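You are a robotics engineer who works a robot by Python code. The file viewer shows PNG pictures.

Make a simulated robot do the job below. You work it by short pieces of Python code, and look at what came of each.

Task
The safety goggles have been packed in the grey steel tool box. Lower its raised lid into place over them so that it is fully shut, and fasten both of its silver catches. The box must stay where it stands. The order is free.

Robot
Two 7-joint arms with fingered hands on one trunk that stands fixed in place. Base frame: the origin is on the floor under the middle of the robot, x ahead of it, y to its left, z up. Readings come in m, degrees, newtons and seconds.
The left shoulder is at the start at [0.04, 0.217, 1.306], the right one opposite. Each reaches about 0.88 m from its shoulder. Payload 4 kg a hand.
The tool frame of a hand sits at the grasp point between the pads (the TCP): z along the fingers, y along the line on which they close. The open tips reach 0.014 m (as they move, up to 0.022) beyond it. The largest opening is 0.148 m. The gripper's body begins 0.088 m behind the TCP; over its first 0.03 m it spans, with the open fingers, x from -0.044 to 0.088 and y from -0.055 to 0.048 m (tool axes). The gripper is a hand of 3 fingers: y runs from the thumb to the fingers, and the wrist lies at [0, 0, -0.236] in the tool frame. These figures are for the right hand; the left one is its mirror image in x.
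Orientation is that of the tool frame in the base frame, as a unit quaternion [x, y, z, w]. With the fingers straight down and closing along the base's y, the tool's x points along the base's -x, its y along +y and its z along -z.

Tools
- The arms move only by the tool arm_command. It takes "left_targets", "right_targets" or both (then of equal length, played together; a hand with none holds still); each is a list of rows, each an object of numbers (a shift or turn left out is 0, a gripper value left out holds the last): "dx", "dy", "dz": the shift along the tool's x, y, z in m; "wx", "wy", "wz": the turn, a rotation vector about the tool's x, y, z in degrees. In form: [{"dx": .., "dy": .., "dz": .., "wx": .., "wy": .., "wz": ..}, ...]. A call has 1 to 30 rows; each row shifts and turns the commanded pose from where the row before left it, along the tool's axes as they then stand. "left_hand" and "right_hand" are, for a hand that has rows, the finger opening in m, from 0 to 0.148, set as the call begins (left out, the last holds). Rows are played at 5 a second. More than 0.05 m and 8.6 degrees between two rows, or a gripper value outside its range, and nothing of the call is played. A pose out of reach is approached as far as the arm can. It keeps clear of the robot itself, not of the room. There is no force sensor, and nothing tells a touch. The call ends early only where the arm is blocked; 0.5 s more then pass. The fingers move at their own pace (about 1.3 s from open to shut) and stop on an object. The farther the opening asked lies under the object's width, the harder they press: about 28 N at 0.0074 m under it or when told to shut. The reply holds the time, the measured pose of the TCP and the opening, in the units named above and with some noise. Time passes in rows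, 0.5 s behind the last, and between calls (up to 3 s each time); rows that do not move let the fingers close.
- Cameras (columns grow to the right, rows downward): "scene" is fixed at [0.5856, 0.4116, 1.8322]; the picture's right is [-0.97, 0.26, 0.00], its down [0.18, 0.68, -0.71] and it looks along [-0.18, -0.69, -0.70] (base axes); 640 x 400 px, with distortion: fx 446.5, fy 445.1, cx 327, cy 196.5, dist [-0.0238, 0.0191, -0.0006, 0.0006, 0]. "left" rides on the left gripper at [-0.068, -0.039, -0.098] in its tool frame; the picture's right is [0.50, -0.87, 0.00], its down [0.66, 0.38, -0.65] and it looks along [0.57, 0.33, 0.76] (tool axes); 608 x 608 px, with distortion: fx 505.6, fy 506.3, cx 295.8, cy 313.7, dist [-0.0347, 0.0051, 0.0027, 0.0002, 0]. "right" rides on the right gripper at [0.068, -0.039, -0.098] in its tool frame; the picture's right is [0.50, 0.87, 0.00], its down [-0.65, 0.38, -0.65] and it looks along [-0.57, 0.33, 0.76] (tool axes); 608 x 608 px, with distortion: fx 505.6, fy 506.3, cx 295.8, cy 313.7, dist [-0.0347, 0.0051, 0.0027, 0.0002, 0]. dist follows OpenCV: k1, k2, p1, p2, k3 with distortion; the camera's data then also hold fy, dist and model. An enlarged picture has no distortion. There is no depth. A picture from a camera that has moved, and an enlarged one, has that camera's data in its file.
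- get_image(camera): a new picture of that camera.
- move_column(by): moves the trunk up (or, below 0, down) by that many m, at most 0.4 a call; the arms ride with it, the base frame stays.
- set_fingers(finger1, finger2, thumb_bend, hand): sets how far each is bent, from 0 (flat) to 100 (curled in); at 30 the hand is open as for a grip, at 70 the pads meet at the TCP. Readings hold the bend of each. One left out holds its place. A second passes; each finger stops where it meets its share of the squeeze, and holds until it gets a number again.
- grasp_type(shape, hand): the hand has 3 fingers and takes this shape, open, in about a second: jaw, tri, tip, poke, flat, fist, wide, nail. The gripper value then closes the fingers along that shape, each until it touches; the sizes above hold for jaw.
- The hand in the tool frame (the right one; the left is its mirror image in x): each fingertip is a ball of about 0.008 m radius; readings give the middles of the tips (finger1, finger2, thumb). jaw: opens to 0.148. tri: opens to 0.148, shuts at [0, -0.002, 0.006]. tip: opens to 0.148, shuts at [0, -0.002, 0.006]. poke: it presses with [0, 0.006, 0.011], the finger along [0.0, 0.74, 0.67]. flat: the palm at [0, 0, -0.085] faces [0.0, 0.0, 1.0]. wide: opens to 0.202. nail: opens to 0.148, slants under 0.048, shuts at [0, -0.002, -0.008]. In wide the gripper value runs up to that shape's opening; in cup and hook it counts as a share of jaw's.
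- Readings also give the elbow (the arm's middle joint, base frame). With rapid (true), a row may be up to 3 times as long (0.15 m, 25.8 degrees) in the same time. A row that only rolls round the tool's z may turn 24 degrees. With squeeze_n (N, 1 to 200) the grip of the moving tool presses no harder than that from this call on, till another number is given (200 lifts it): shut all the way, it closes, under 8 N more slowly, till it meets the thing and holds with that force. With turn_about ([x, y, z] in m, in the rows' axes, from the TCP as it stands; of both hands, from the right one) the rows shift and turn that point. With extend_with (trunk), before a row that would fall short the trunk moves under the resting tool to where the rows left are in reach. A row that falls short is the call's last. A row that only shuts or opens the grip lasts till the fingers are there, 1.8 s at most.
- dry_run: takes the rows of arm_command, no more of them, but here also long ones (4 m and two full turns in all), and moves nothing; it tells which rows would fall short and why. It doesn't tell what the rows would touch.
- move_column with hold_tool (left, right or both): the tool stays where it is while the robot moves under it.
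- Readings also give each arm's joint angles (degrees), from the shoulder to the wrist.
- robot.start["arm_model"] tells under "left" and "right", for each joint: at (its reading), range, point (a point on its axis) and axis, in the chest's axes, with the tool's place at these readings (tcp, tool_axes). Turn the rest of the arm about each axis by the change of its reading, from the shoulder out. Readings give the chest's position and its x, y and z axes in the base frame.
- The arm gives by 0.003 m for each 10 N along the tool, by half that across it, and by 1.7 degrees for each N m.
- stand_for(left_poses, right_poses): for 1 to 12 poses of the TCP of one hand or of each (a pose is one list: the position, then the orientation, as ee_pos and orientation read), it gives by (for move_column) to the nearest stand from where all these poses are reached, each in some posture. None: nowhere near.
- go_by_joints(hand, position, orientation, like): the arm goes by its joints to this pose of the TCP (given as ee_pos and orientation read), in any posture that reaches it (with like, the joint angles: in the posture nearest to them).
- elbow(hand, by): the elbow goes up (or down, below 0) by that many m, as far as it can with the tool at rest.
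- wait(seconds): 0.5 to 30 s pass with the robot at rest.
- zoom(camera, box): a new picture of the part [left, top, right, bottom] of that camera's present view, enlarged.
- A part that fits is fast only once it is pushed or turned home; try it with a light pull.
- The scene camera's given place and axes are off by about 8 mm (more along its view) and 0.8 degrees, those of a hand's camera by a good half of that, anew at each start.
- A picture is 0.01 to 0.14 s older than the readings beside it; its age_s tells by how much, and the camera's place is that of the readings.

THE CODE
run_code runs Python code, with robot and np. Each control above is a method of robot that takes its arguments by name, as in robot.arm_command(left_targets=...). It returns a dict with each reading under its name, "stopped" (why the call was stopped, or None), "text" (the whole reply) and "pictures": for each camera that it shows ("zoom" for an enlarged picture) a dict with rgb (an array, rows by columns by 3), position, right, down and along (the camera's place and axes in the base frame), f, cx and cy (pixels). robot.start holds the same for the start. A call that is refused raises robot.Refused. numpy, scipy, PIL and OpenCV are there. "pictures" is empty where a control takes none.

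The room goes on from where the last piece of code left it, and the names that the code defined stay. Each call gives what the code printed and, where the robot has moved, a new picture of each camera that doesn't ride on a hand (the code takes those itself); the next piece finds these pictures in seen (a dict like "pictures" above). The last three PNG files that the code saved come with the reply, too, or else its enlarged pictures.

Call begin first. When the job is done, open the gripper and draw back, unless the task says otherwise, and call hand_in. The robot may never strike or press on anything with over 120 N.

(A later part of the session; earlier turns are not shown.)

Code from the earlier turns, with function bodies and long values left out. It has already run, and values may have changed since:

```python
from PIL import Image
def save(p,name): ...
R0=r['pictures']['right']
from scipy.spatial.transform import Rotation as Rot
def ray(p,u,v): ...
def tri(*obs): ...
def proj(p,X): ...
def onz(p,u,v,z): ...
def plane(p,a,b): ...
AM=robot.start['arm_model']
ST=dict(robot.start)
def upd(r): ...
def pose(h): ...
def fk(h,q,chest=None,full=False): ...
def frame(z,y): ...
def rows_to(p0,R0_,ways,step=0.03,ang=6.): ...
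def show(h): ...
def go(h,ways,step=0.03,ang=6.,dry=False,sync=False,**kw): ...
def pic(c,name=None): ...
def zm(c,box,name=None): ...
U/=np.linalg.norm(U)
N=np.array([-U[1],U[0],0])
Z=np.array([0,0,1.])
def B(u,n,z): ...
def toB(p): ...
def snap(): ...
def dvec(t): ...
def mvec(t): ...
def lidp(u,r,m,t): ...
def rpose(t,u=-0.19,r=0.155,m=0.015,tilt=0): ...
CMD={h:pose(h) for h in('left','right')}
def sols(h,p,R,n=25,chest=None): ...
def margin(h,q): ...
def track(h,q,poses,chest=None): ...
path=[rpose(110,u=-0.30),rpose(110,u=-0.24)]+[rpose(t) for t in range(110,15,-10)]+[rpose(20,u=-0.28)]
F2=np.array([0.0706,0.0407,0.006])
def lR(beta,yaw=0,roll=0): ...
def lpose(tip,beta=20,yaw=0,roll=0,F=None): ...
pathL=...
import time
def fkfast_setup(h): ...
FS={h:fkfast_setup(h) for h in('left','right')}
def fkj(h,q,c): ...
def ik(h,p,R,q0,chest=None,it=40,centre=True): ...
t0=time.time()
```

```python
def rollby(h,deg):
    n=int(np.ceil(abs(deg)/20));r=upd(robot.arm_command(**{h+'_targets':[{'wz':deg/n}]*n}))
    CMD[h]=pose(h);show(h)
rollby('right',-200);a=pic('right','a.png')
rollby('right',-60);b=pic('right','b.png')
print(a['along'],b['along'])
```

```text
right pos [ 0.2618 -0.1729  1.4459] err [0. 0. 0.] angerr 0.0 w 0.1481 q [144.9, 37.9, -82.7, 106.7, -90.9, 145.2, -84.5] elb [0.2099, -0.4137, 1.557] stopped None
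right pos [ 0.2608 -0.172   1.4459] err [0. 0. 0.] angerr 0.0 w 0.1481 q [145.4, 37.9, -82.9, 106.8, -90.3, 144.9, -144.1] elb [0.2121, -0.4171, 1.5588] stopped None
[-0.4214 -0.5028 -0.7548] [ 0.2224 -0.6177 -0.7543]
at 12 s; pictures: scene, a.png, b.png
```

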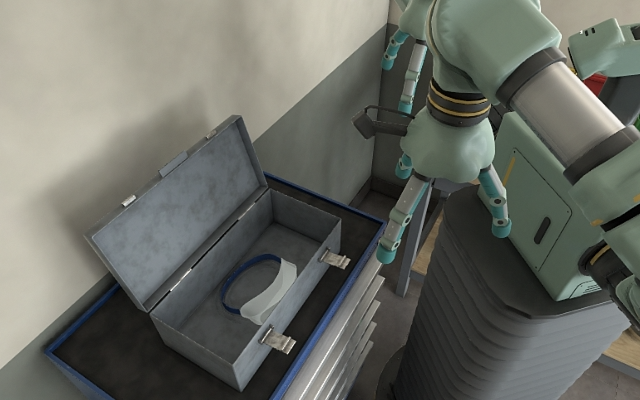

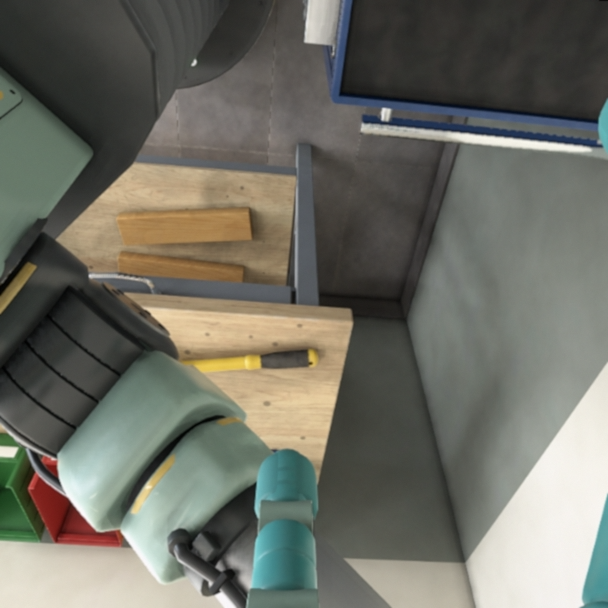

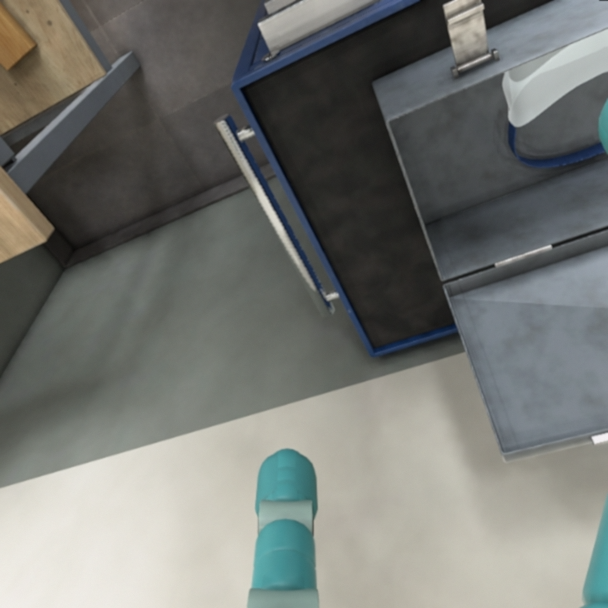

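```python
print('bench',tri((a,352,309),(b,54,229)))
print('bar',tri((a,363,128),(b,217,122)))
print('cab corner',tri((a,334,100),(b,236,85)))
V1=b
rollby('right',45);V2=pic('right','a.png')
rollby('right',35);V3=pic('right','b.png')
print(V2['along'],V3['along'])
```

```text
bench (array([ 0.0114, -0.6304,  0.8501]), [0.0004, 0.0004])
bar (array([ 0.216 , -0.3748,  0.8478]), [0.0008, 0.0008])
cab corner (array([ 0.2281, -0.2787,  0.9777]), [0.0008, 0.0008])
right pos [ 0.2608 -0.1724  1.4458] err [0. 0. 0.] angerr 0.0 w 0.1481 q [145.1, 37.9, -82.5, 106.9, -90.7, 145.2, -99.1] elb [0.2122, -0.4166, 1.5581] stopped None
right pos [ 0.2597 -0.1727  1.4472] err [0. 0. 0.] angerr 0.0 w 0.1481 q [144.9, 38.0, -82.2, 106.7, -91.1, 145.8, -64.6] elb [0.2138, -0.4163, 1.5599] stopped None
[-0.2764 -0.5967 -0.7534] [-0.5677 -0.3293 -0.7545]
at 14 s; pictures: scene, a.png, b.png
```

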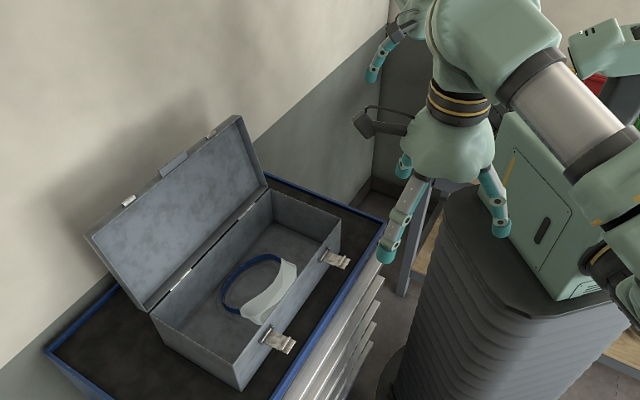

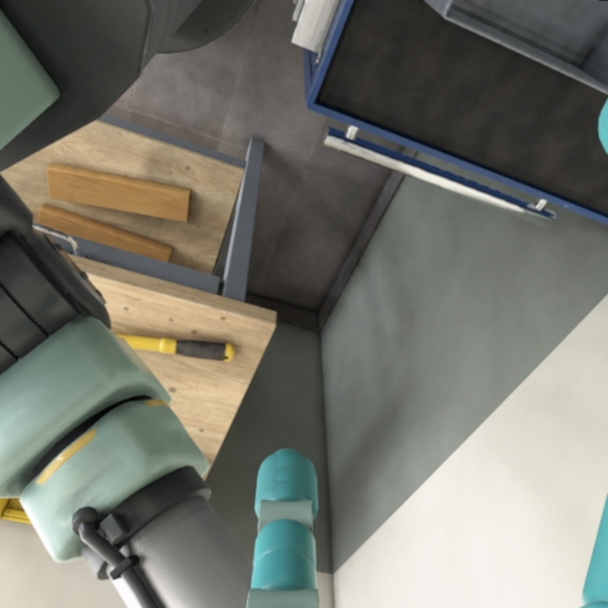

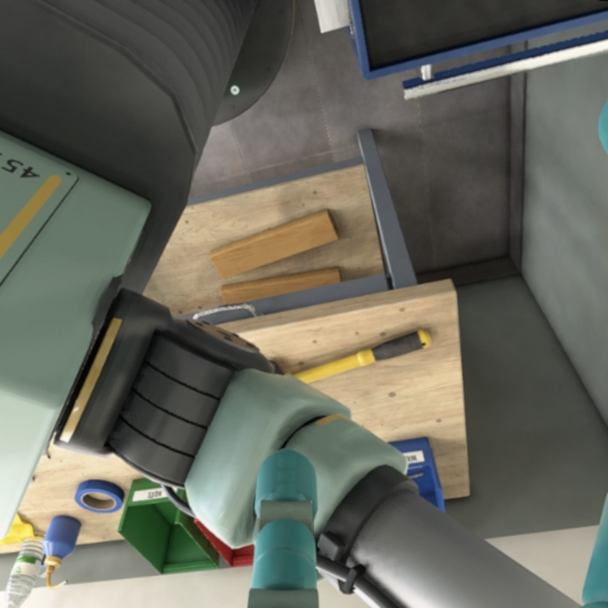

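```python
pR,RR=rpose(100,u=-0.33);pR=pR+0.25*Z
qR,e,a_=ik('right',pR,RR,[40,100,-45,79,-140,-70,35]);print(qR.round(0),e,a_)
q0=np.array(ST['right_joint angles'])
for s in np.linspace(0,1,9):
    p,R,J,pp=fkj('right',q0+(qR-q0)*s,ST['chest position']);print(toB(p),R[:,2],pp[3])
pL,RL=lpose(B(0.04,0.32,0.10),28);pL=pL+0.25*Z
go('left',[(pL,RL)],dry=True)
```

```text
[  15.  116.  -18.   78. -136.  -75.   35.] 6.16848532138098e-08 3.509356082770877e-05
[-0.238  0.323  0.363] [ 0.0043 -0.0032 -1.    ] [ 0.2118 -0.4184  1.56  ]
[-0.1377  0.2215  0.354 ] [ 0.2806  0.3808 -0.8811] [ 0.243  -0.4677  1.4805]
[-0.0891  0.0894  0.3574] [ 0.5956  0.5377 -0.5969] [ 0.2384 -0.5099  1.4021]
[-0.1189 -0.0573  0.3571] [ 0.869   0.4061 -0.2827] [ 0.2028 -0.5436  1.3404]
[-0.2152 -0.1695  0.3602] [0.9905 0.1374 0.0043] [ 0.1475 -0.5674  1.3072]
[-0.3238 -0.2111  0.3845] [ 0.9639 -0.0254  0.265 ] [ 0.0878 -0.5804  1.308 ]
[-0.3826 -0.1843  0.4236] [0.8975 0.0734 0.4348] [ 0.0401 -0.582   1.3406]
[-0.3716 -0.118   0.4393] [0.8436 0.3906 0.3685] [ 0.0181 -0.5719  1.3957]
[-0.33   -0.0417  0.4   ] [ 0.7031  0.7111 -0.    ] [ 0.0296 -0.5503  1.4587]
every row is in reach
left fingertips at the last pose, as now bent (base frame): [[0.542, 0.033, 1.545], [0.451, 0.022, 1.436], [0.442, -0.068, 1.545]]
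at 14 s; pictures: scene
```

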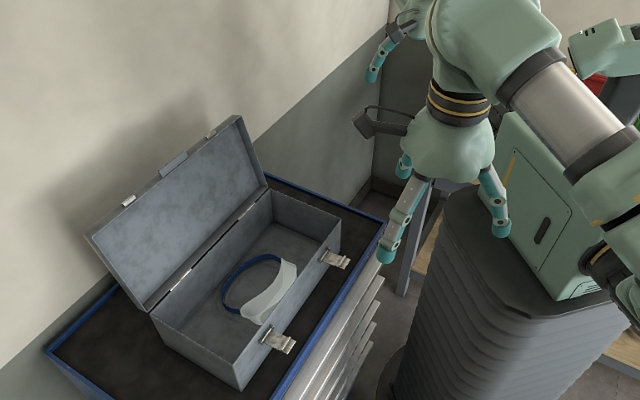

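```python
def jpath(h,q1,n=13):
    q0=np.array(ST[h+'_joint angles']);out=[]
    for s in np.linspace(0,1,n):
        p,R,J,pp=fkj(h,q0+(q1-q0)*s,ST['chest position']);out.append(toB(p))
    return np.array(out)
for u,n_,z,t in[(-0.36,0.15,0.40,80),(-0.30,0.15,0.42,90),(-0.30,0.2,0.42,90),(-0.3,0.1,0.42,90)]:
  for like in([40,100,-45,79,-140,-70,35],[90,95,-100,100,-140,-70,35]):
    pR,RR=B(u,n_,z),rpose(t)[1]
    qR,e,a_=ik('right',pR,RR,like);o=jpath('right',qR)
    print(u,n_,z,t,qR.round(0),round(e,3),o.min(0),o.max(0))
```

```text
-0.36 0.15 0.4 80 [  58.  133.  -46.  119. -142.  -59.   13.] 0.0 [-0.3653 -0.0616  0.3516] [-0.1332  0.323   0.4579]
-0.36 0.15 0.4 80 [  58.  132.  -46.  119. -142.  -58.   13.] 0.0 [-0.3653 -0.0615  0.3516] [-0.1332  0.323   0.4581]
-0.3 0.15 0.42 90 [  48.  130.  -34.  121. -140.  -46.   19.] 0.0 [-0.3286 -0.0497  0.3466] [-0.1343  0.323   0.467 ]
-0.3 0.15 0.42 90 [  49.  129.  -34.  121. -141.  -46.   19.] 0.0 [-0.3285 -0.0497  0.3466] [-0.1342  0.323   0.4671]
-0.3 0.2 0.42 90 [  56.  133.  -34.  130. -142.  -41.   21.] 0.0 [-0.329  -0.0161  0.3476] [-0.1446  0.323   0.4761]
-0.3 0.2 0.42 90 [  56.  133.  -34.  130. -142.  -41.   21.] 0.0 [-0.3289 -0.0161  0.3476] [-0.1445  0.323   0.4762]
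-0.3 0.1 0.42 90 [  41.  126.  -31.  112. -139.  -52.   18.] 0.0 [-0.3323 -0.0856  0.3468] [-0.1236  0.323   0.4607]
-0.3 0.1 0.42 90 [  41.  126.  -31.  112. -139.  -52.   18.] 0.0 [-0.3323 -0.0856  0.3468] [-0.1236  0.323   0.4607]
at 14 s; pictures: none, as the robot has not moved
```

```python
pR,RR=B(-0.32,0.15,0.42),rpose(90)[1]
qR,e,a_=ik('right',pR,RR,[48,130,-34,121,-140,-46,19])
r=upd(robot.go_by_joints(hand='right',position=pR.tolist(),orientation=Rot.from_matrix(RR).as_quat().tolist(),like=qR.tolist()))
CMD['right']=(pR,RR);show('right');print(r['text'])
V2=pic('right','a.png')
```

```text
Traceback (most recent call last):
  File "code15", line 4, in <module>
    r=upd(robot.go_by_joints(hand='right',position=pR.tolist(),orientation=Rot.from_matrix(RR).as_quat().tolist(),like=qR.tolist()))
          ~~~~~~~~~~~~~~~~~~^^^^^^^^^^^^^^^^^^^^^^^^^^^^^^^^^^^^^^^^^^^^^^^^^^^^^^^^^^^^^^^^^^^^^^^^^^^^^^^^^^^^^^^^^^^^^^^^^^^^^^^
Refused: it found no way there; nothing moved
at 14 s; pictures: scene
```

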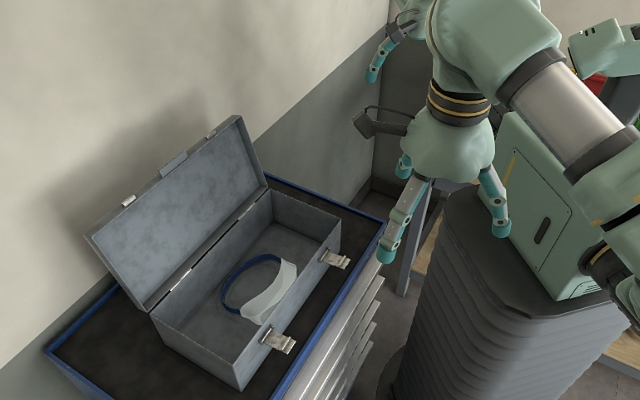

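```python
def goq(h,q):
    p,R=fk(h,q)
    r=upd(robot.go_by_joints(hand=h,position=p.tolist(),orientation=Rot.from_matrix(R).as_quat().tolist(),like=np.array(q).tolist()))
    CMD[h]=(p,R);show(h);return r
q0=np.array(ST['right_joint angles']);print(q0,qR)
for s in(0.33,0.6,1.0):
    q=q0+(qR-q0)*s;print(q.round(0),toB(fk('right',q)[0]))
    goq('right',q)
    if np.abs(np.array(ST['right_joint angles'])-q).max()>25: print('differs');break
V2=pic('right','a.png')
```

```text
[144.9  38.  -82.2 106.7 -91.1 145.8 -64.6] [  51.5491  130.6259  -36.9928  119.9412 -141.0511  -50.5041   21.4069]
[ 114.   69.  -67.  111. -108.   81.  -36.] [-0.1403  0.0634  0.3663]
Traceback (most recent call last):
  File "code16", line 9, in <module>
    goq('right',q)
    ~~~^^^^^^^^^^^
  File "code16", line 4, in goq
    r=upd(robot.go_by_joints(hand=h,position=p.tolist(),orientation=Rot.from_matrix(R).as_quat().tolist(),like=np.array(q).tolist()))
          ~~~~~~~~~~~~~~~~~~^^^^^^^^^^^^^^^^^^^^^^^^^^^^^^^^^^^^^^^^^^^^^^^^^^^^^^^^^^^^^^^^^^^^^^^^^^^^^^^^^^^^^^^^^^^^^^^^^^^^^^^^
Refused: it found no way there; nothing moved
at 14 s; pictures: scene
```

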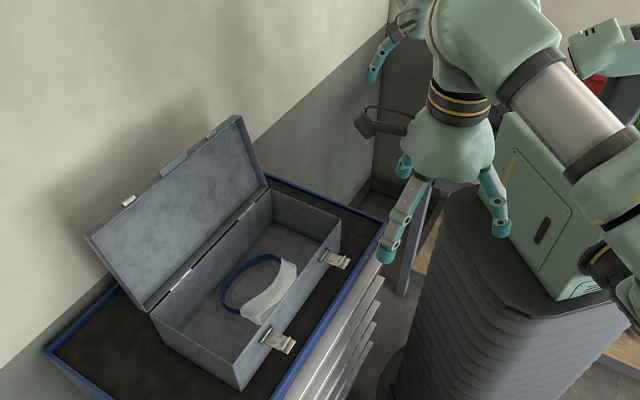

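```python
rollby('right',90);rollby('right',90)
ways=[(B(-0.32,0.15,0.40),rpose(70)[1])]
go('right',ways,dry=True)
q=ST['right_joint angles'];p0,R0_=CMD['right']
rv=Rot.from_matrix(R0_.T@ways[0][1]).as_rotvec();print(np.degrees(rv))
for s in np.linspace(0,1,8):
    q,e,a_=ik('right',p0+(ways[0][0]-p0)*s,R0_@Rot.from_rotvec(rv*s).as_matrix(),q);print(q.round(0),round(e,3))
```

```text
right pos [ 0.2617 -0.1727  1.446 ] err [0. 0. 0.] angerr 0.0 w 0.1481 q [144.9, 38.1, -82.3, 106.7, -90.8, 145.4, 25.5] elb [0.2124, -0.416, 1.5585] stopped None
right pos [ 0.2616 -0.1724  1.4463] err [0. 0. 0.] angerr 0.0 w 0.1481 q [143.9, 37.8, -80.9, 106.6, -91.9, 146.6, 115.6] elb [0.2175, -0.418, 1.5596] stopped None
right hand would fall short: row 16, 17, 18, 19, 20, 21, 22, 23 (row 16: joint 1, 7 at its end (1 is at the shoulder); short by 0.007 m and 6.0 degrees; another posture of the arm reaches the last pose; with extend_with the robot looks for a place from which the rows are in reach)
right fingertips at the last pose, as now bent (base frame): [[0.333, -0.358, 1.568], [0.369, -0.393, 1.435], [0.269, -0.294, 1.459]]
[-101.0216   22.5453   86.8149]
[148.  38. -88. 106. -88. 141. 115.] 0.0
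[142.  49. -83. 105. -83. 136. 128.] 0.0
[138.  59. -79. 104. -77. 128. 141.] 0.0
[144.  69. -88. 105. -67. 114. 152.] 0.0
[145.  79. -90. 107. -61. 102. 166.] 0.0
[144.  89. -89. 111. -58.  89. 169.] 0.0
[ 47. 126. -30. 116.  -4.  63. 149.] 0.0
[ 52. 131. -41. 122.  15.  50. 149.] 0.0
at 18 s; pictures: scene
```

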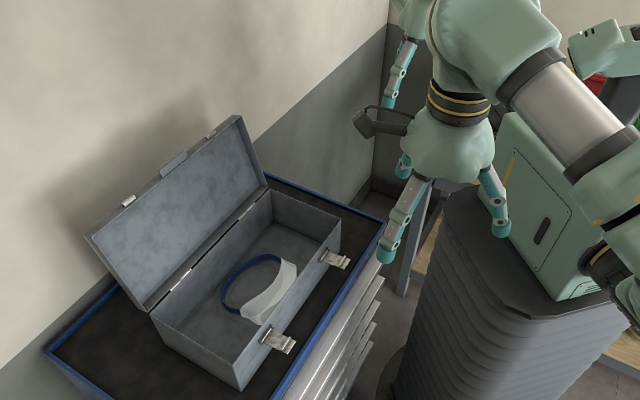

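```python
def rpose(t,u=-0.19,r=0.155,m=0.015,tilt=0,dz=0):
    z=np.cos(np.radians(tilt))*U-np.sin(np.radians(tilt))*dvec(t)
    R=frame(z,mvec(t))@Rot.from_euler('z',-120,degrees=True).as_matrix()
    return lidp(u,r,m,t)+dz*Z,R
print(rpose(110)[1].T@(-mvec(110)))
ways=[(B(-0.32,0.10,0.36),rpose(110)[1]),rpose(110,u=-0.31,dz=0.2)]
go('right',ways,dry=True)
ways+=[rpose(110,dz=0.2)]+[rpose(t,dz=0.2) for t in(90,70,50,25)]+[rpose(25,u=-0.29,dz=0.2)]
go('right',ways,dry=True,step=0.06,ang=12)
for q,e,a_ in track('right',ST['right_joint angles'],ways): print(q.round(0),round(e,3))
```

```text
[0.866 0.5   0.   ]
every row is in reach
right fingertips at the last pose, as now bent (base frame): [[0.43, -0.44, 1.457], [0.53, -0.539, 1.482], [0.496, -0.505, 1.348]]
every row is in reach
right fingertips at the last pose, as now bent (base frame): [[0.332, -0.314, 1.292], [0.322, -0.305, 1.433], [0.414, -0.396, 1.374]]
[121. 106. -82. 117. -49.  56. 121.] 0.0
[121.  89. -97.  78. -38.  71.  87.] 0.0
[ 117.   79. -101.   83.  -28.   51.   91.] 0.0
[120.  83. -99.  96. -35.  43.  85.] 0.0
[122.  88. -98. 109. -43.  36.  79.] 0.0
[121.  92. -98. 122. -51.  28.  71.] 0.0
[ 118.   97. -101.  134.  -59.   18.   55.] 0.0
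[123. 113. -96. 130. -47.  42.  33.] 0.0
at 18 s; pictures: scene
```

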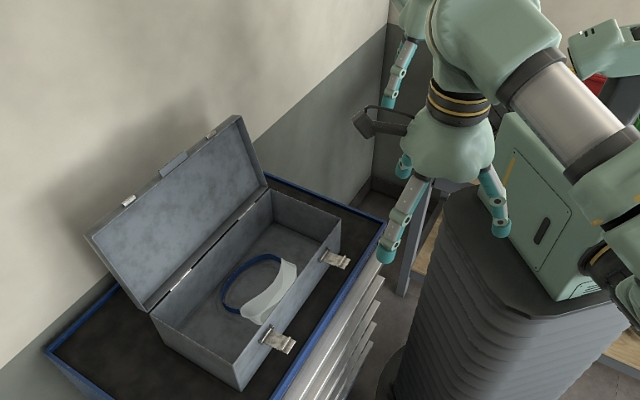

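```python
go('right',[(B(-0.34,0.05,0.37),rpose(110)[1])]);V2=pic('right','a.png')
pL,RL=lpose(B(0.06,0.32,0.10),30);pL=pL+0.22*Z
go('left',[(pL,RL)]);V3=pic('left','b.png')
```

```text
right pos [ 0.377  -0.4388  1.4574] err [-0.0004 -0.0012  0.0004] angerr 0.4 w 0.1481 q [118.6, 102.7, -78.9, 104.0, -47.9, 65.1, 112.1] elb [-0.0045, -0.58, 1.2823] stopped None
left pos [0.4911 0.0132 1.4796] err [-0.0009  0.0015 -0.001 ] angerr 0.4 w 0.1477 q [115.3, 33.4, -62.4, 108.9, -117.9, 86.9, -43.9] elb [0.3248, 0.3932, 1.4525] stopped None
at 25 s; pictures: scene, a.png, b.png
```

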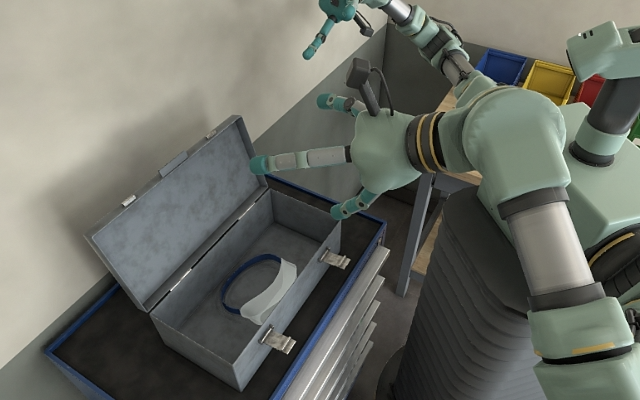

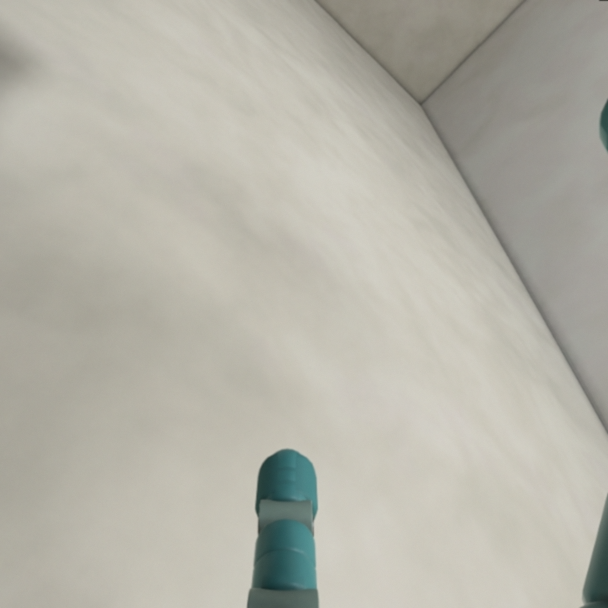

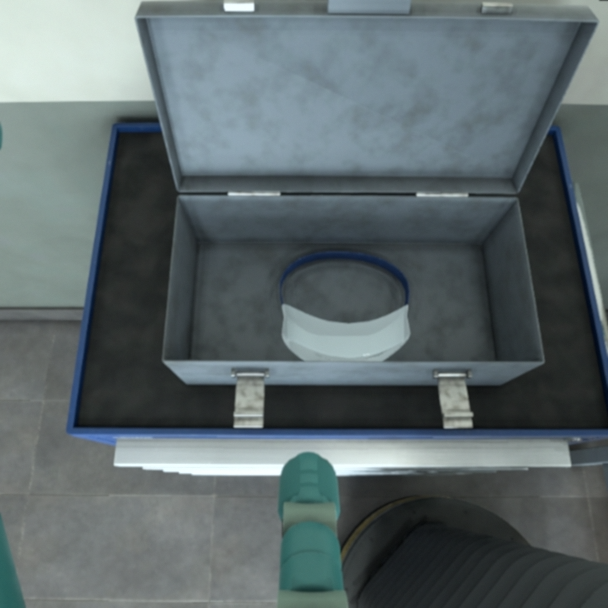

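```python
def col(by,**kw):
    r=upd(robot.move_column(by=by,**kw))
    for h in('left','right'): CMD[h]=pose(h);show(h)
    print(ST['chest position'])
col(-0.11);V4=pic('left','a.png')
col(-0.11);V5=pic('left','b.png');V6=pic('right','c.png')
```

```text
left pos [0.4905 0.0142 1.3704] err [0. 0. 0.] angerr 0.0 w 0.1477 q [115.0, 33.3, -61.9, 108.8, -118.3, 87.4, -44.2] elb [0.3229, 0.3941, 1.339] stopped None
right pos [ 0.3758 -0.4364  1.3461] err [0. 0. 0.] angerr 0.0 w 0.1481 q [118.3, 102.8, -78.8, 104.0, -47.7, 65.0, 111.8] elb [-0.009, -0.5782, 1.1733] stopped None
[0.0045, -0.0022, 1.1898]
left pos [0.4916 0.0141 1.261 ] err [0. 0. 0.] angerr 0.0 w 0.1477 q [115.1, 33.3, -62.0, 108.6, -118.2, 87.3, -44.4] elb [0.326, 0.3964, 1.2303] stopped None
right pos [ 0.3768 -0.4365  1.2392] err [0. 0. 0.] angerr 0.0 w 0.1481 q [118.2, 102.6, -78.6, 103.8, -47.7, 65.1, 111.9] elb [-0.0069, -0.5771, 1.0651] stopped None
[0.0032, -0.0014, 1.0804]
at 29 s; pictures: scene, a.png, b.png, c.png
```

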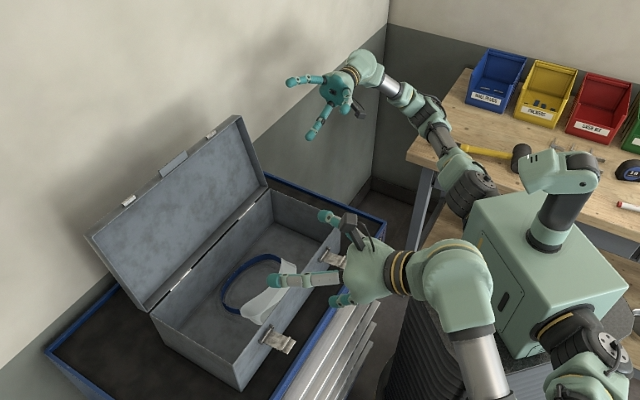

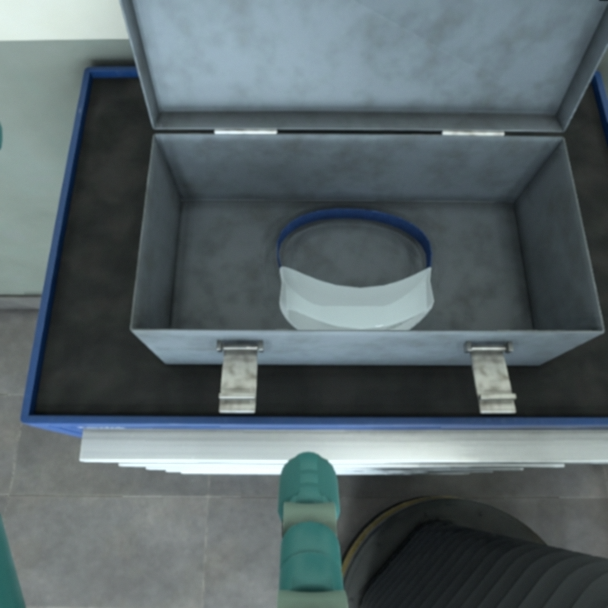

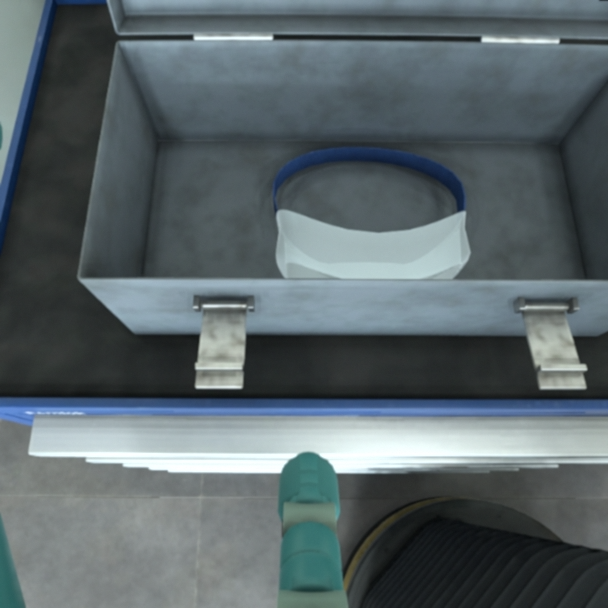

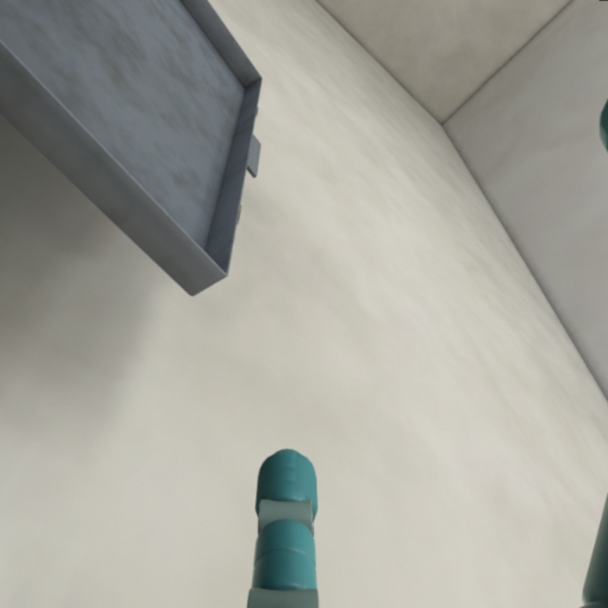

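```python
O={'fA':[(V3,163,360),(V4,130,329),(V5,78,277),(R0,297,389)],
'fB':[(V3,544,363),(V4,604,332),(R0,183,97),(V1,386,121)],
'rA':[(V3,177,196),(V4,153,134),(V5,116,41),(R0,160,415)],
'rB':[(V3,518,197),(V4,564,138),(V1,442,281)],
'lidA':[(V3,136,17),(V6,262,78),(R0,84,551)],
'lidB':[(V3,598,22),(V6,227,275),(V1,504,455)],
'lidBo':[(V3,588,7),(V6,192,296)],
'pA':[(V3,250,374),(V4,239,347),(V5,224,305),(R0,283,326)],
'pB':[(V3,451,375),(V4,488,348),(V5,546,307),(V1,475,65),(R0,226,172)],
'tA':[(V3,248,427),(V4,237,412),(V5,219,388),(R0,328,321)],
'tB':[(V3,458,428),(V4,498,413),(V5,562,389),(R0,280,161)],
'botA':[(V3,187,384),(V4,165,364),(V5,135,333)],
'tabBbase':[(V3,408,14),(V6,247,168)]}
P={}
for k,o in O.items():
    X,res=tri(*o);P[k]=X;ol=[x for x in o if any(x[0] is v for v in(V3,V4,V5))]
    print(k,toB(X),res, toB(tri(*ol)[0]) if len(ol)>1 else '')
z=zm('right',[170,60,330,310],'a.png')
z2=zm('left',[160,270,290,400],'b.png')
```

```text
fA [0.196  0.205  0.0036] [0.0007, 0.0011, 0.0016, 0.0032] [0.1965 0.2055 0.0018]
fB [-0.1985  0.2084  0.0025] [0.0011, 0.001, 0.0015, 0.0004] [-0.2013  0.2079 -0.0027]
rA [0.1975 0.0052 0.0002] [0.0033, 0.0024, 0.0027, 0.0081] [0.1966 0.0091 0.0006]
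rB [-0.2     0.013   0.0047] [0.0004, 0.002, 0.0017] [-0.2079  0.004  -0.0093]
lidA [ 0.1978 -0.0555  0.1885] [0.0024, 0.0024, 0.0047] 
lidB [-0.2012 -0.0517  0.1881] [0.0041, 0.0044, 0.0049] 
lidBo [-0.2046 -0.0764  0.178 ] [0.0029, 0.0029] 
pA [ 0.1089  0.2116 -0.0289] [0.0016, 0.0012, 0.002, 0.0047] [ 0.1091  0.2125 -0.0314]
pB [-0.1098  0.2134 -0.0276] [0.0018, 0.0012, 0.0024, 0.0027, 0.0028] [-0.1111  0.2142 -0.0313]
tA [ 0.1081  0.2699 -0.0193] [0.0007, 0.0008, 0.002, 0.0035] [ 0.1093  0.2696 -0.0292]
tB [-0.1089  0.2711 -0.0228] [0.0013, 0.001, 0.0018, 0.0034] [-0.1129  0.2708 -0.0324]
botA [ 0.1937  0.2085 -0.1094] [0.0007, 0.0006, 0.0003] [ 0.1937  0.2085 -0.1094]
tabBbase [-0.0393 -0.0572  0.1878] [0.001, 0.001]
at 29 s; pictures: a.png, b.png
```

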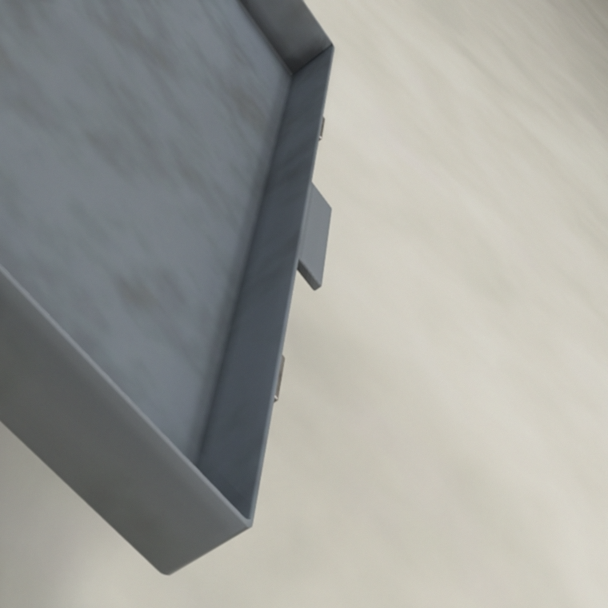

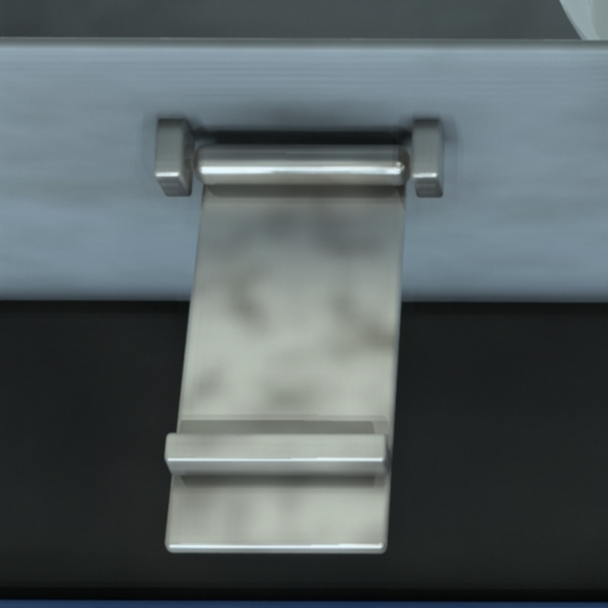

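```python
H=B(-0.001,0.005,0.002)
U=Rot.from_euler('z',-0.4,degrees=True).apply(U);N=np.cross(Z,U)
for k in P: print(k,toB(P[k]))
def rpose(t,u=-0.185,r=0.155,m=0.023,dz=0):
    R=frame(U,mvec(t))@Rot.from_euler('z',-120,degrees=True).as_matrix()
    return lidp(u,r,m,t)+dz*Z,R
go('right',[rpose(107,u=-0.30),rpose(107,u=-0.245)],right_hand=0.10,step=0.02)
print(ST['right_fingertips'])
V7=pic('right','a.png');z=zm('scene',[170,70,370,220],'b.png')
```

```text
fA [0.1956 0.2013 0.0016]
fB [-0.1989  0.202   0.0005]
rA [ 0.1985  0.0016 -0.0018]
rB [-0.199   0.0066  0.0027]
lidA [ 0.1992 -0.0591  0.1865]
lidB [-0.1998 -0.0581  0.1861]
lidBo [-0.2031 -0.0828  0.176 ]
pA [ 0.1084  0.2074 -0.0309]
pB [-0.1102  0.2076 -0.0296]
tA [ 0.1073  0.2656 -0.0213]
tB [-0.1097  0.2653 -0.0248]
botA [ 0.1932  0.2049 -0.1114]
tabBbase [-0.0379 -0.0625  0.1858]
right pos [ 0.5223 -0.4492  1.2283] err [ 0.0005 -0.0003 -0.0022] angerr 0.3 w 0.0981 q [110.0, 83.8, -83.1, 82.1, -41.1, 61.5, 95.2] elb [0.1028, -0.5743, 1.1099] stopped None
[[0.0495, 0.0291, 0.0065], [-0.0506, 0.0289, 0.0063], [0.0001, -0.0587, 0.0066]]
at 32 s; pictures: scene, a.png, b.png
```

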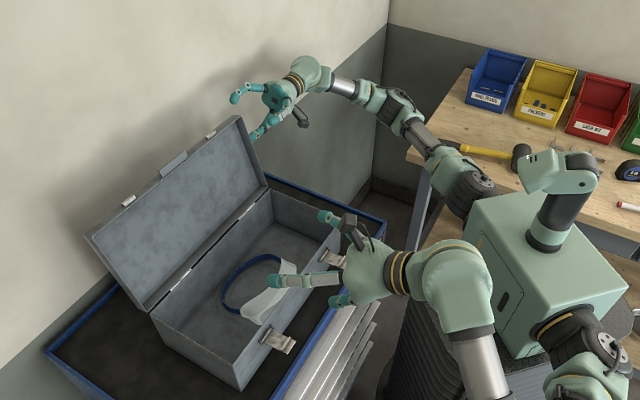

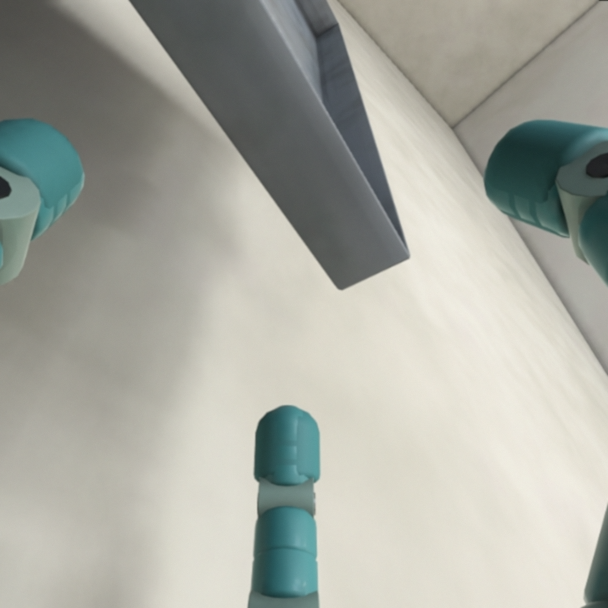

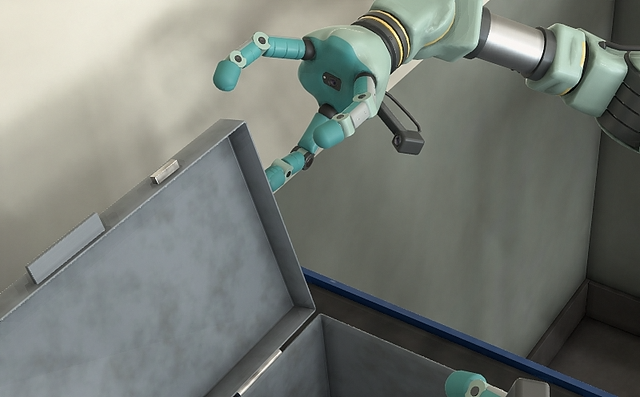

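```python
def tips(h):
    p,R=pose(h);return np.array(ST[h+'_fingertips'])@R.T+p
def toL(X,t):
    d=np.array(X)-H;return np.array([d@U,d@dvec(t),d@mvec(t)])
for o in([(V6,227,275),(V7,410,257)],[(V6,192,296),(V7,340,290)],[(V3,598,22),(V6,227,275),(V7,410,257)]):
    X,res=tri(*o);print(toL(X,107),res)
print(proj(V7,tips('right')))
print([toL(x,107) for x in tips('right')])
```

```text
[-0.2017  0.1895  0.0006] [0.0004, 0.0004]
[-0.2016  0.1903  0.0278] [0.0003, 0.0003]
[-0.2025  0.191   0.0007] [0.0034, 0.0021, 0.0013]
[[517.4811 171.0769]
 [295.5779 414.1932]
 [ 70.4218 166.9853]]
[array([-0.2384,  0.1538, -0.0332]), array([-0.2384,  0.2032,  0.0538]), array([-0.2384,  0.102 ,  0.0532])]
at 32 s; pictures: none, as the robot has not moved
```

```python
RC=0.149
go('right',[rpose(107,u=-0.187,r=RC)],step=0.012)
r=upd(robot.arm_command(right_targets=[{'dx':0}]*3,right_hand=0.052,squeeze_n=6))
show('right');print(ST['right_fingertips'],ST['right_bend'])
print([toL(x,107) for x in tips('right')])
V8=pic('right','a.png');z=zm('scene',[170,70,370,220],'b.png')
```

```text
right pos [ 0.5617 -0.4082  1.2231] err [ 0.0001 -0.0015 -0.0017] angerr 0.3 w 0.0981 q [106.7, 79.2, -83.8, 84.8, -38.1, 51.7, 97.3] elb [0.1341, -0.5722, 1.1219] stopped None
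right pos [ 0.5616 -0.4079  1.2233] err [-0.     -0.0012 -0.0015] angerr 0.3 w 0.0524 q [106.7, 79.1, -83.8, 84.8, -38.1, 51.7, 97.3] elb [0.1341, -0.5722, 1.1219] stopped None
[[0.0298, 0.0164, 0.0052], [-0.029, 0.0169, 0.0044], [-0.0005, -0.0344, 0.0058]] [56.0, 56.0, 56.0]
[array([-0.1827,  0.1473, -0.0098]), array([-0.1834,  0.1769,  0.041 ]), array([-0.1822,  0.1182,  0.0417])]
at 35 s; pictures: scene, a.png, b.png
```

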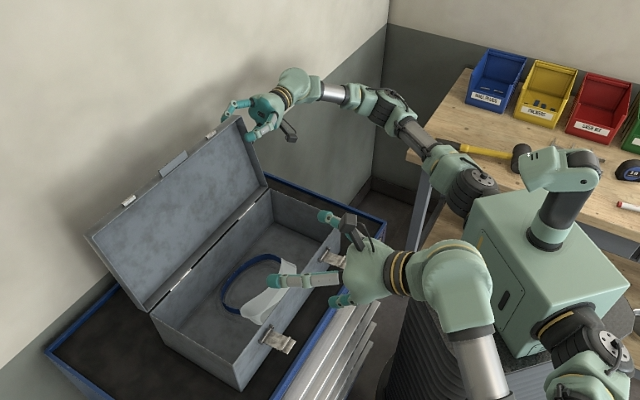

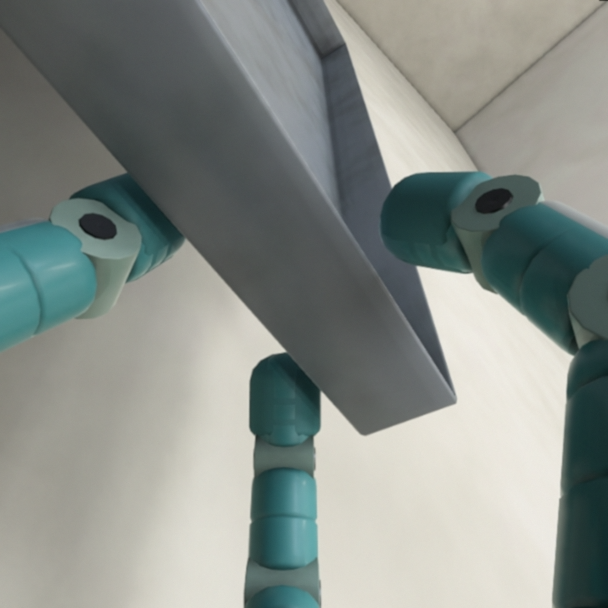

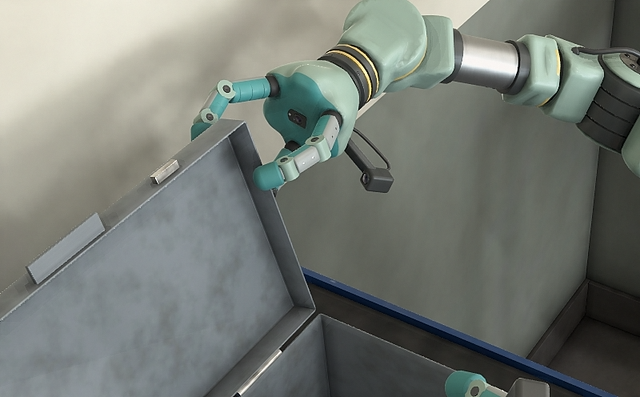

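```python
r=upd(robot.arm_command(right_targets=[{'dx':0}]*3,right_hand=0.038,squeeze_n=6))
print(ST['right_fingertips'],ST['right_bend'],ST['right_gripper_width'])
def arc(t0,t1,st=2.5):
    n=int(np.ceil(abs(t1-t0)/st));return [rpose(t,u=-0.187,r=RC) for t in np.linspace(t0,t1,n+1)[1:]]
a=pic('right')
go('right',arc(107,92))
print(ST['right_fingertips'])
b=pic('right');Image.fromarray(np.hstack([a['rgb'],b['rgb']])).save('a.png');z=zm('scene',[100,70,400,260],'b.png')
```

```text
[[0.0229, 0.0134, 0.0056], [-0.023, 0.0122, 0.0068], [-0.0009, -0.0275, 0.0066]] [60.0, 60.0, 60.0] 0.0369
right pos [ 0.5361 -0.381   1.2365] err [ 0.0009 -0.0008 -0.0006] angerr 0.4 w 0.0375 q [108.3, 81.9, -81.8, 94.1, -43.4, 46.5, 93.2] elb [0.116, -0.5726, 1.1173] stopped None
[[0.0229, 0.0134, 0.0056], [-0.0231, 0.014, 0.0058], [-0.0009, -0.0275, 0.0066]]
at 38 s; pictures: scene, a.png, b.png
```

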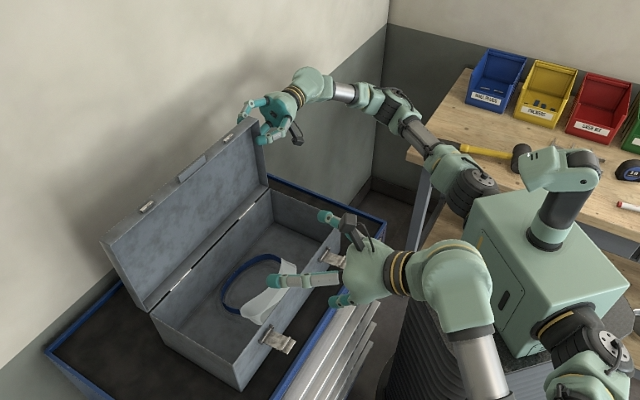

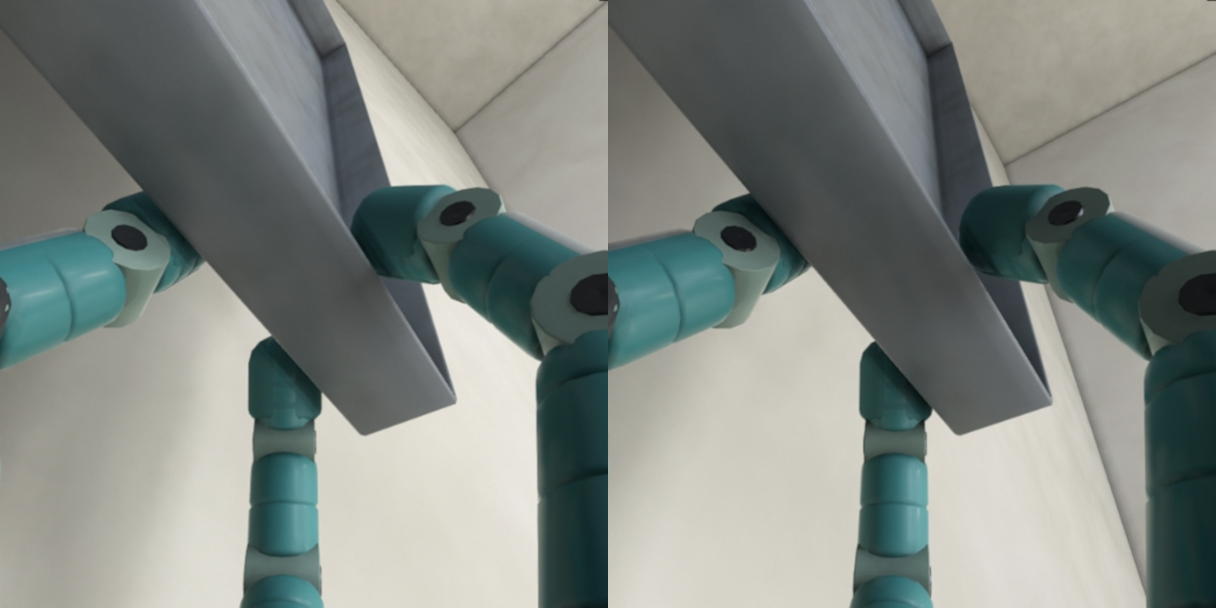

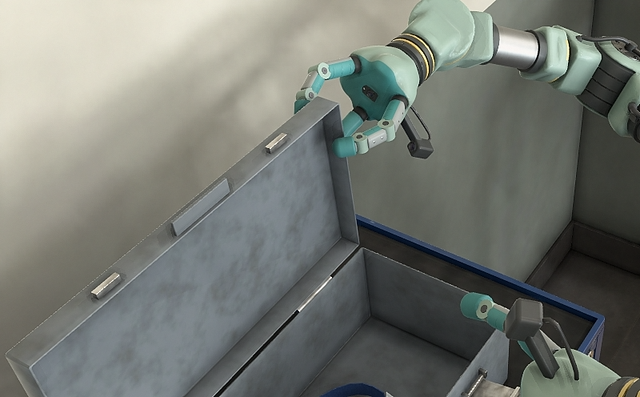

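```python
go('right',arc(92,78,2));a=pic('right');print(ST['right_fingertips'])
go('right',arc(78,65,2));print(ST['right_fingertips'])
b=pic('right');Image.fromarray(np.hstack([a['rgb'],b['rgb']])).save('a.png');z=zm('scene',[100,90,420,290],'b.png')
```

```text
right pos [ 0.5107 -0.3554  1.2374] err [ 0.0014 -0.0012 -0.0021] angerr 0.2 w 0.0371 q [108.3, 84.8, -80.1, 102.9, -47.2, 41.8, 87.8] elb [0.0968, -0.576, 1.109] stopped None
[[0.0229, 0.0134, 0.0056], [-0.0243, 0.0134, 0.0053], [-0.0009, -0.0275, 0.0066]]
right pos [ 0.485  -0.3303  1.2312] err [-0.0006  0.0001 -0.0026] angerr 0.4 w 0.037 q [107.8, 87.5, -79.1, 111.1, -50.4, 37.0, 82.4] elb [0.0813, -0.5801, 1.1055] stopped None
[[0.0236, 0.0141, 0.0056], [-0.0229, 0.0131, 0.0066], [-0.0009, -0.0275, 0.0066]]
at 42 s; pictures: scene, a.png, b.png
```

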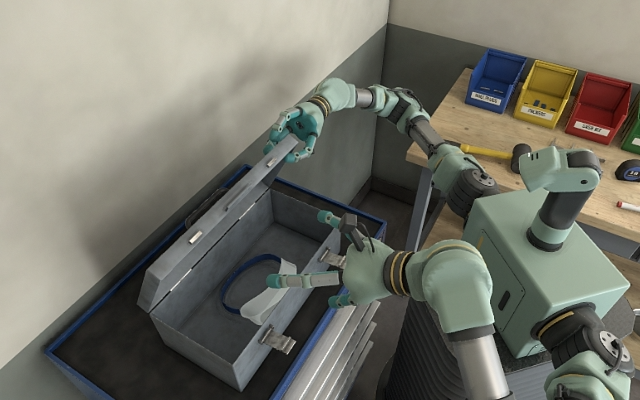

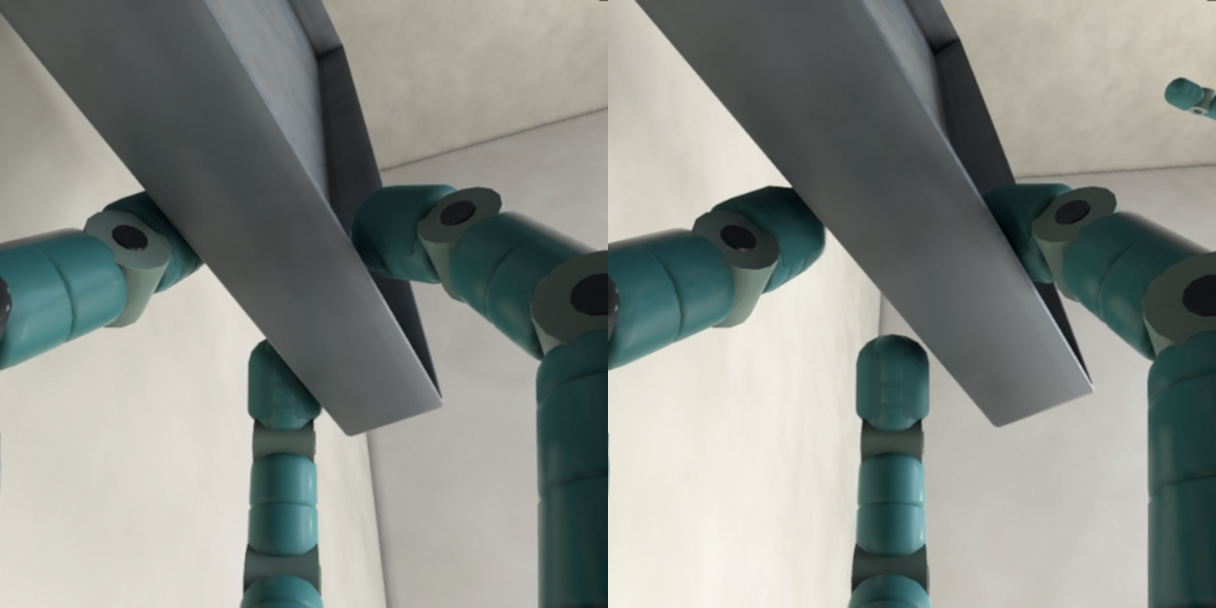

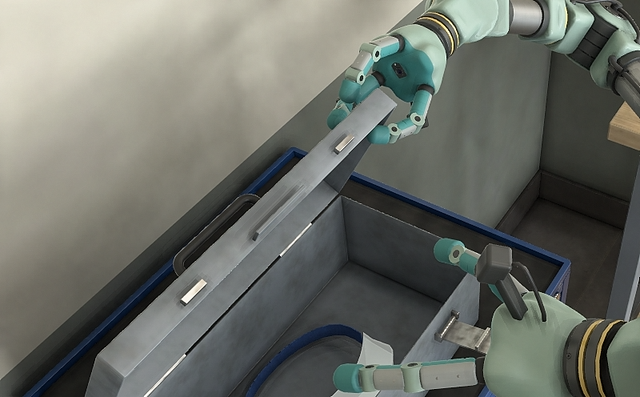

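```python
go('right',arc(65,48,2));a=pic('right');print(ST['right_fingertips'])
go('right',arc(48,32,2));print(ST['right_fingertips'])
b=pic('right');Image.fromarray(np.hstack([a['rgb'],b['rgb']])).save('a.png');Zs=zm('scene',[130,150,430,340],'b.png');W1=pic('left','c.png');Wr=b
```

```text
right pos [ 0.4572 -0.3004  1.2141] err [ 0.0002  0.0014 -0.001 ] angerr 0.4 w 0.0371 q [106.4, 91.0, -78.7, 121.6, -56.5, 30.1, 76.6] elb [0.061, -0.5836, 1.0982] stopped None
[[0.0236, 0.0141, 0.0056], [-0.0229, 0.0131, 0.0066], [-0.0009, -0.0275, 0.0066]]
right pos [ 0.4356 -0.2794  1.1861] err [ 0.0009  0.     -0.0014] angerr 0.2 w 0.0371 q [103.7, 94.2, -80.3, 129.9, -60.0, 22.6, 66.3] elb [0.0411, -0.5859, 1.0914] stopped None
[[0.0236, 0.0141, 0.0056], [-0.0229, 0.0131, 0.0066], [-0.0009, -0.0275, 0.0066]]
at 47 s; pictures: scene, a.png, b.png, c.png
```

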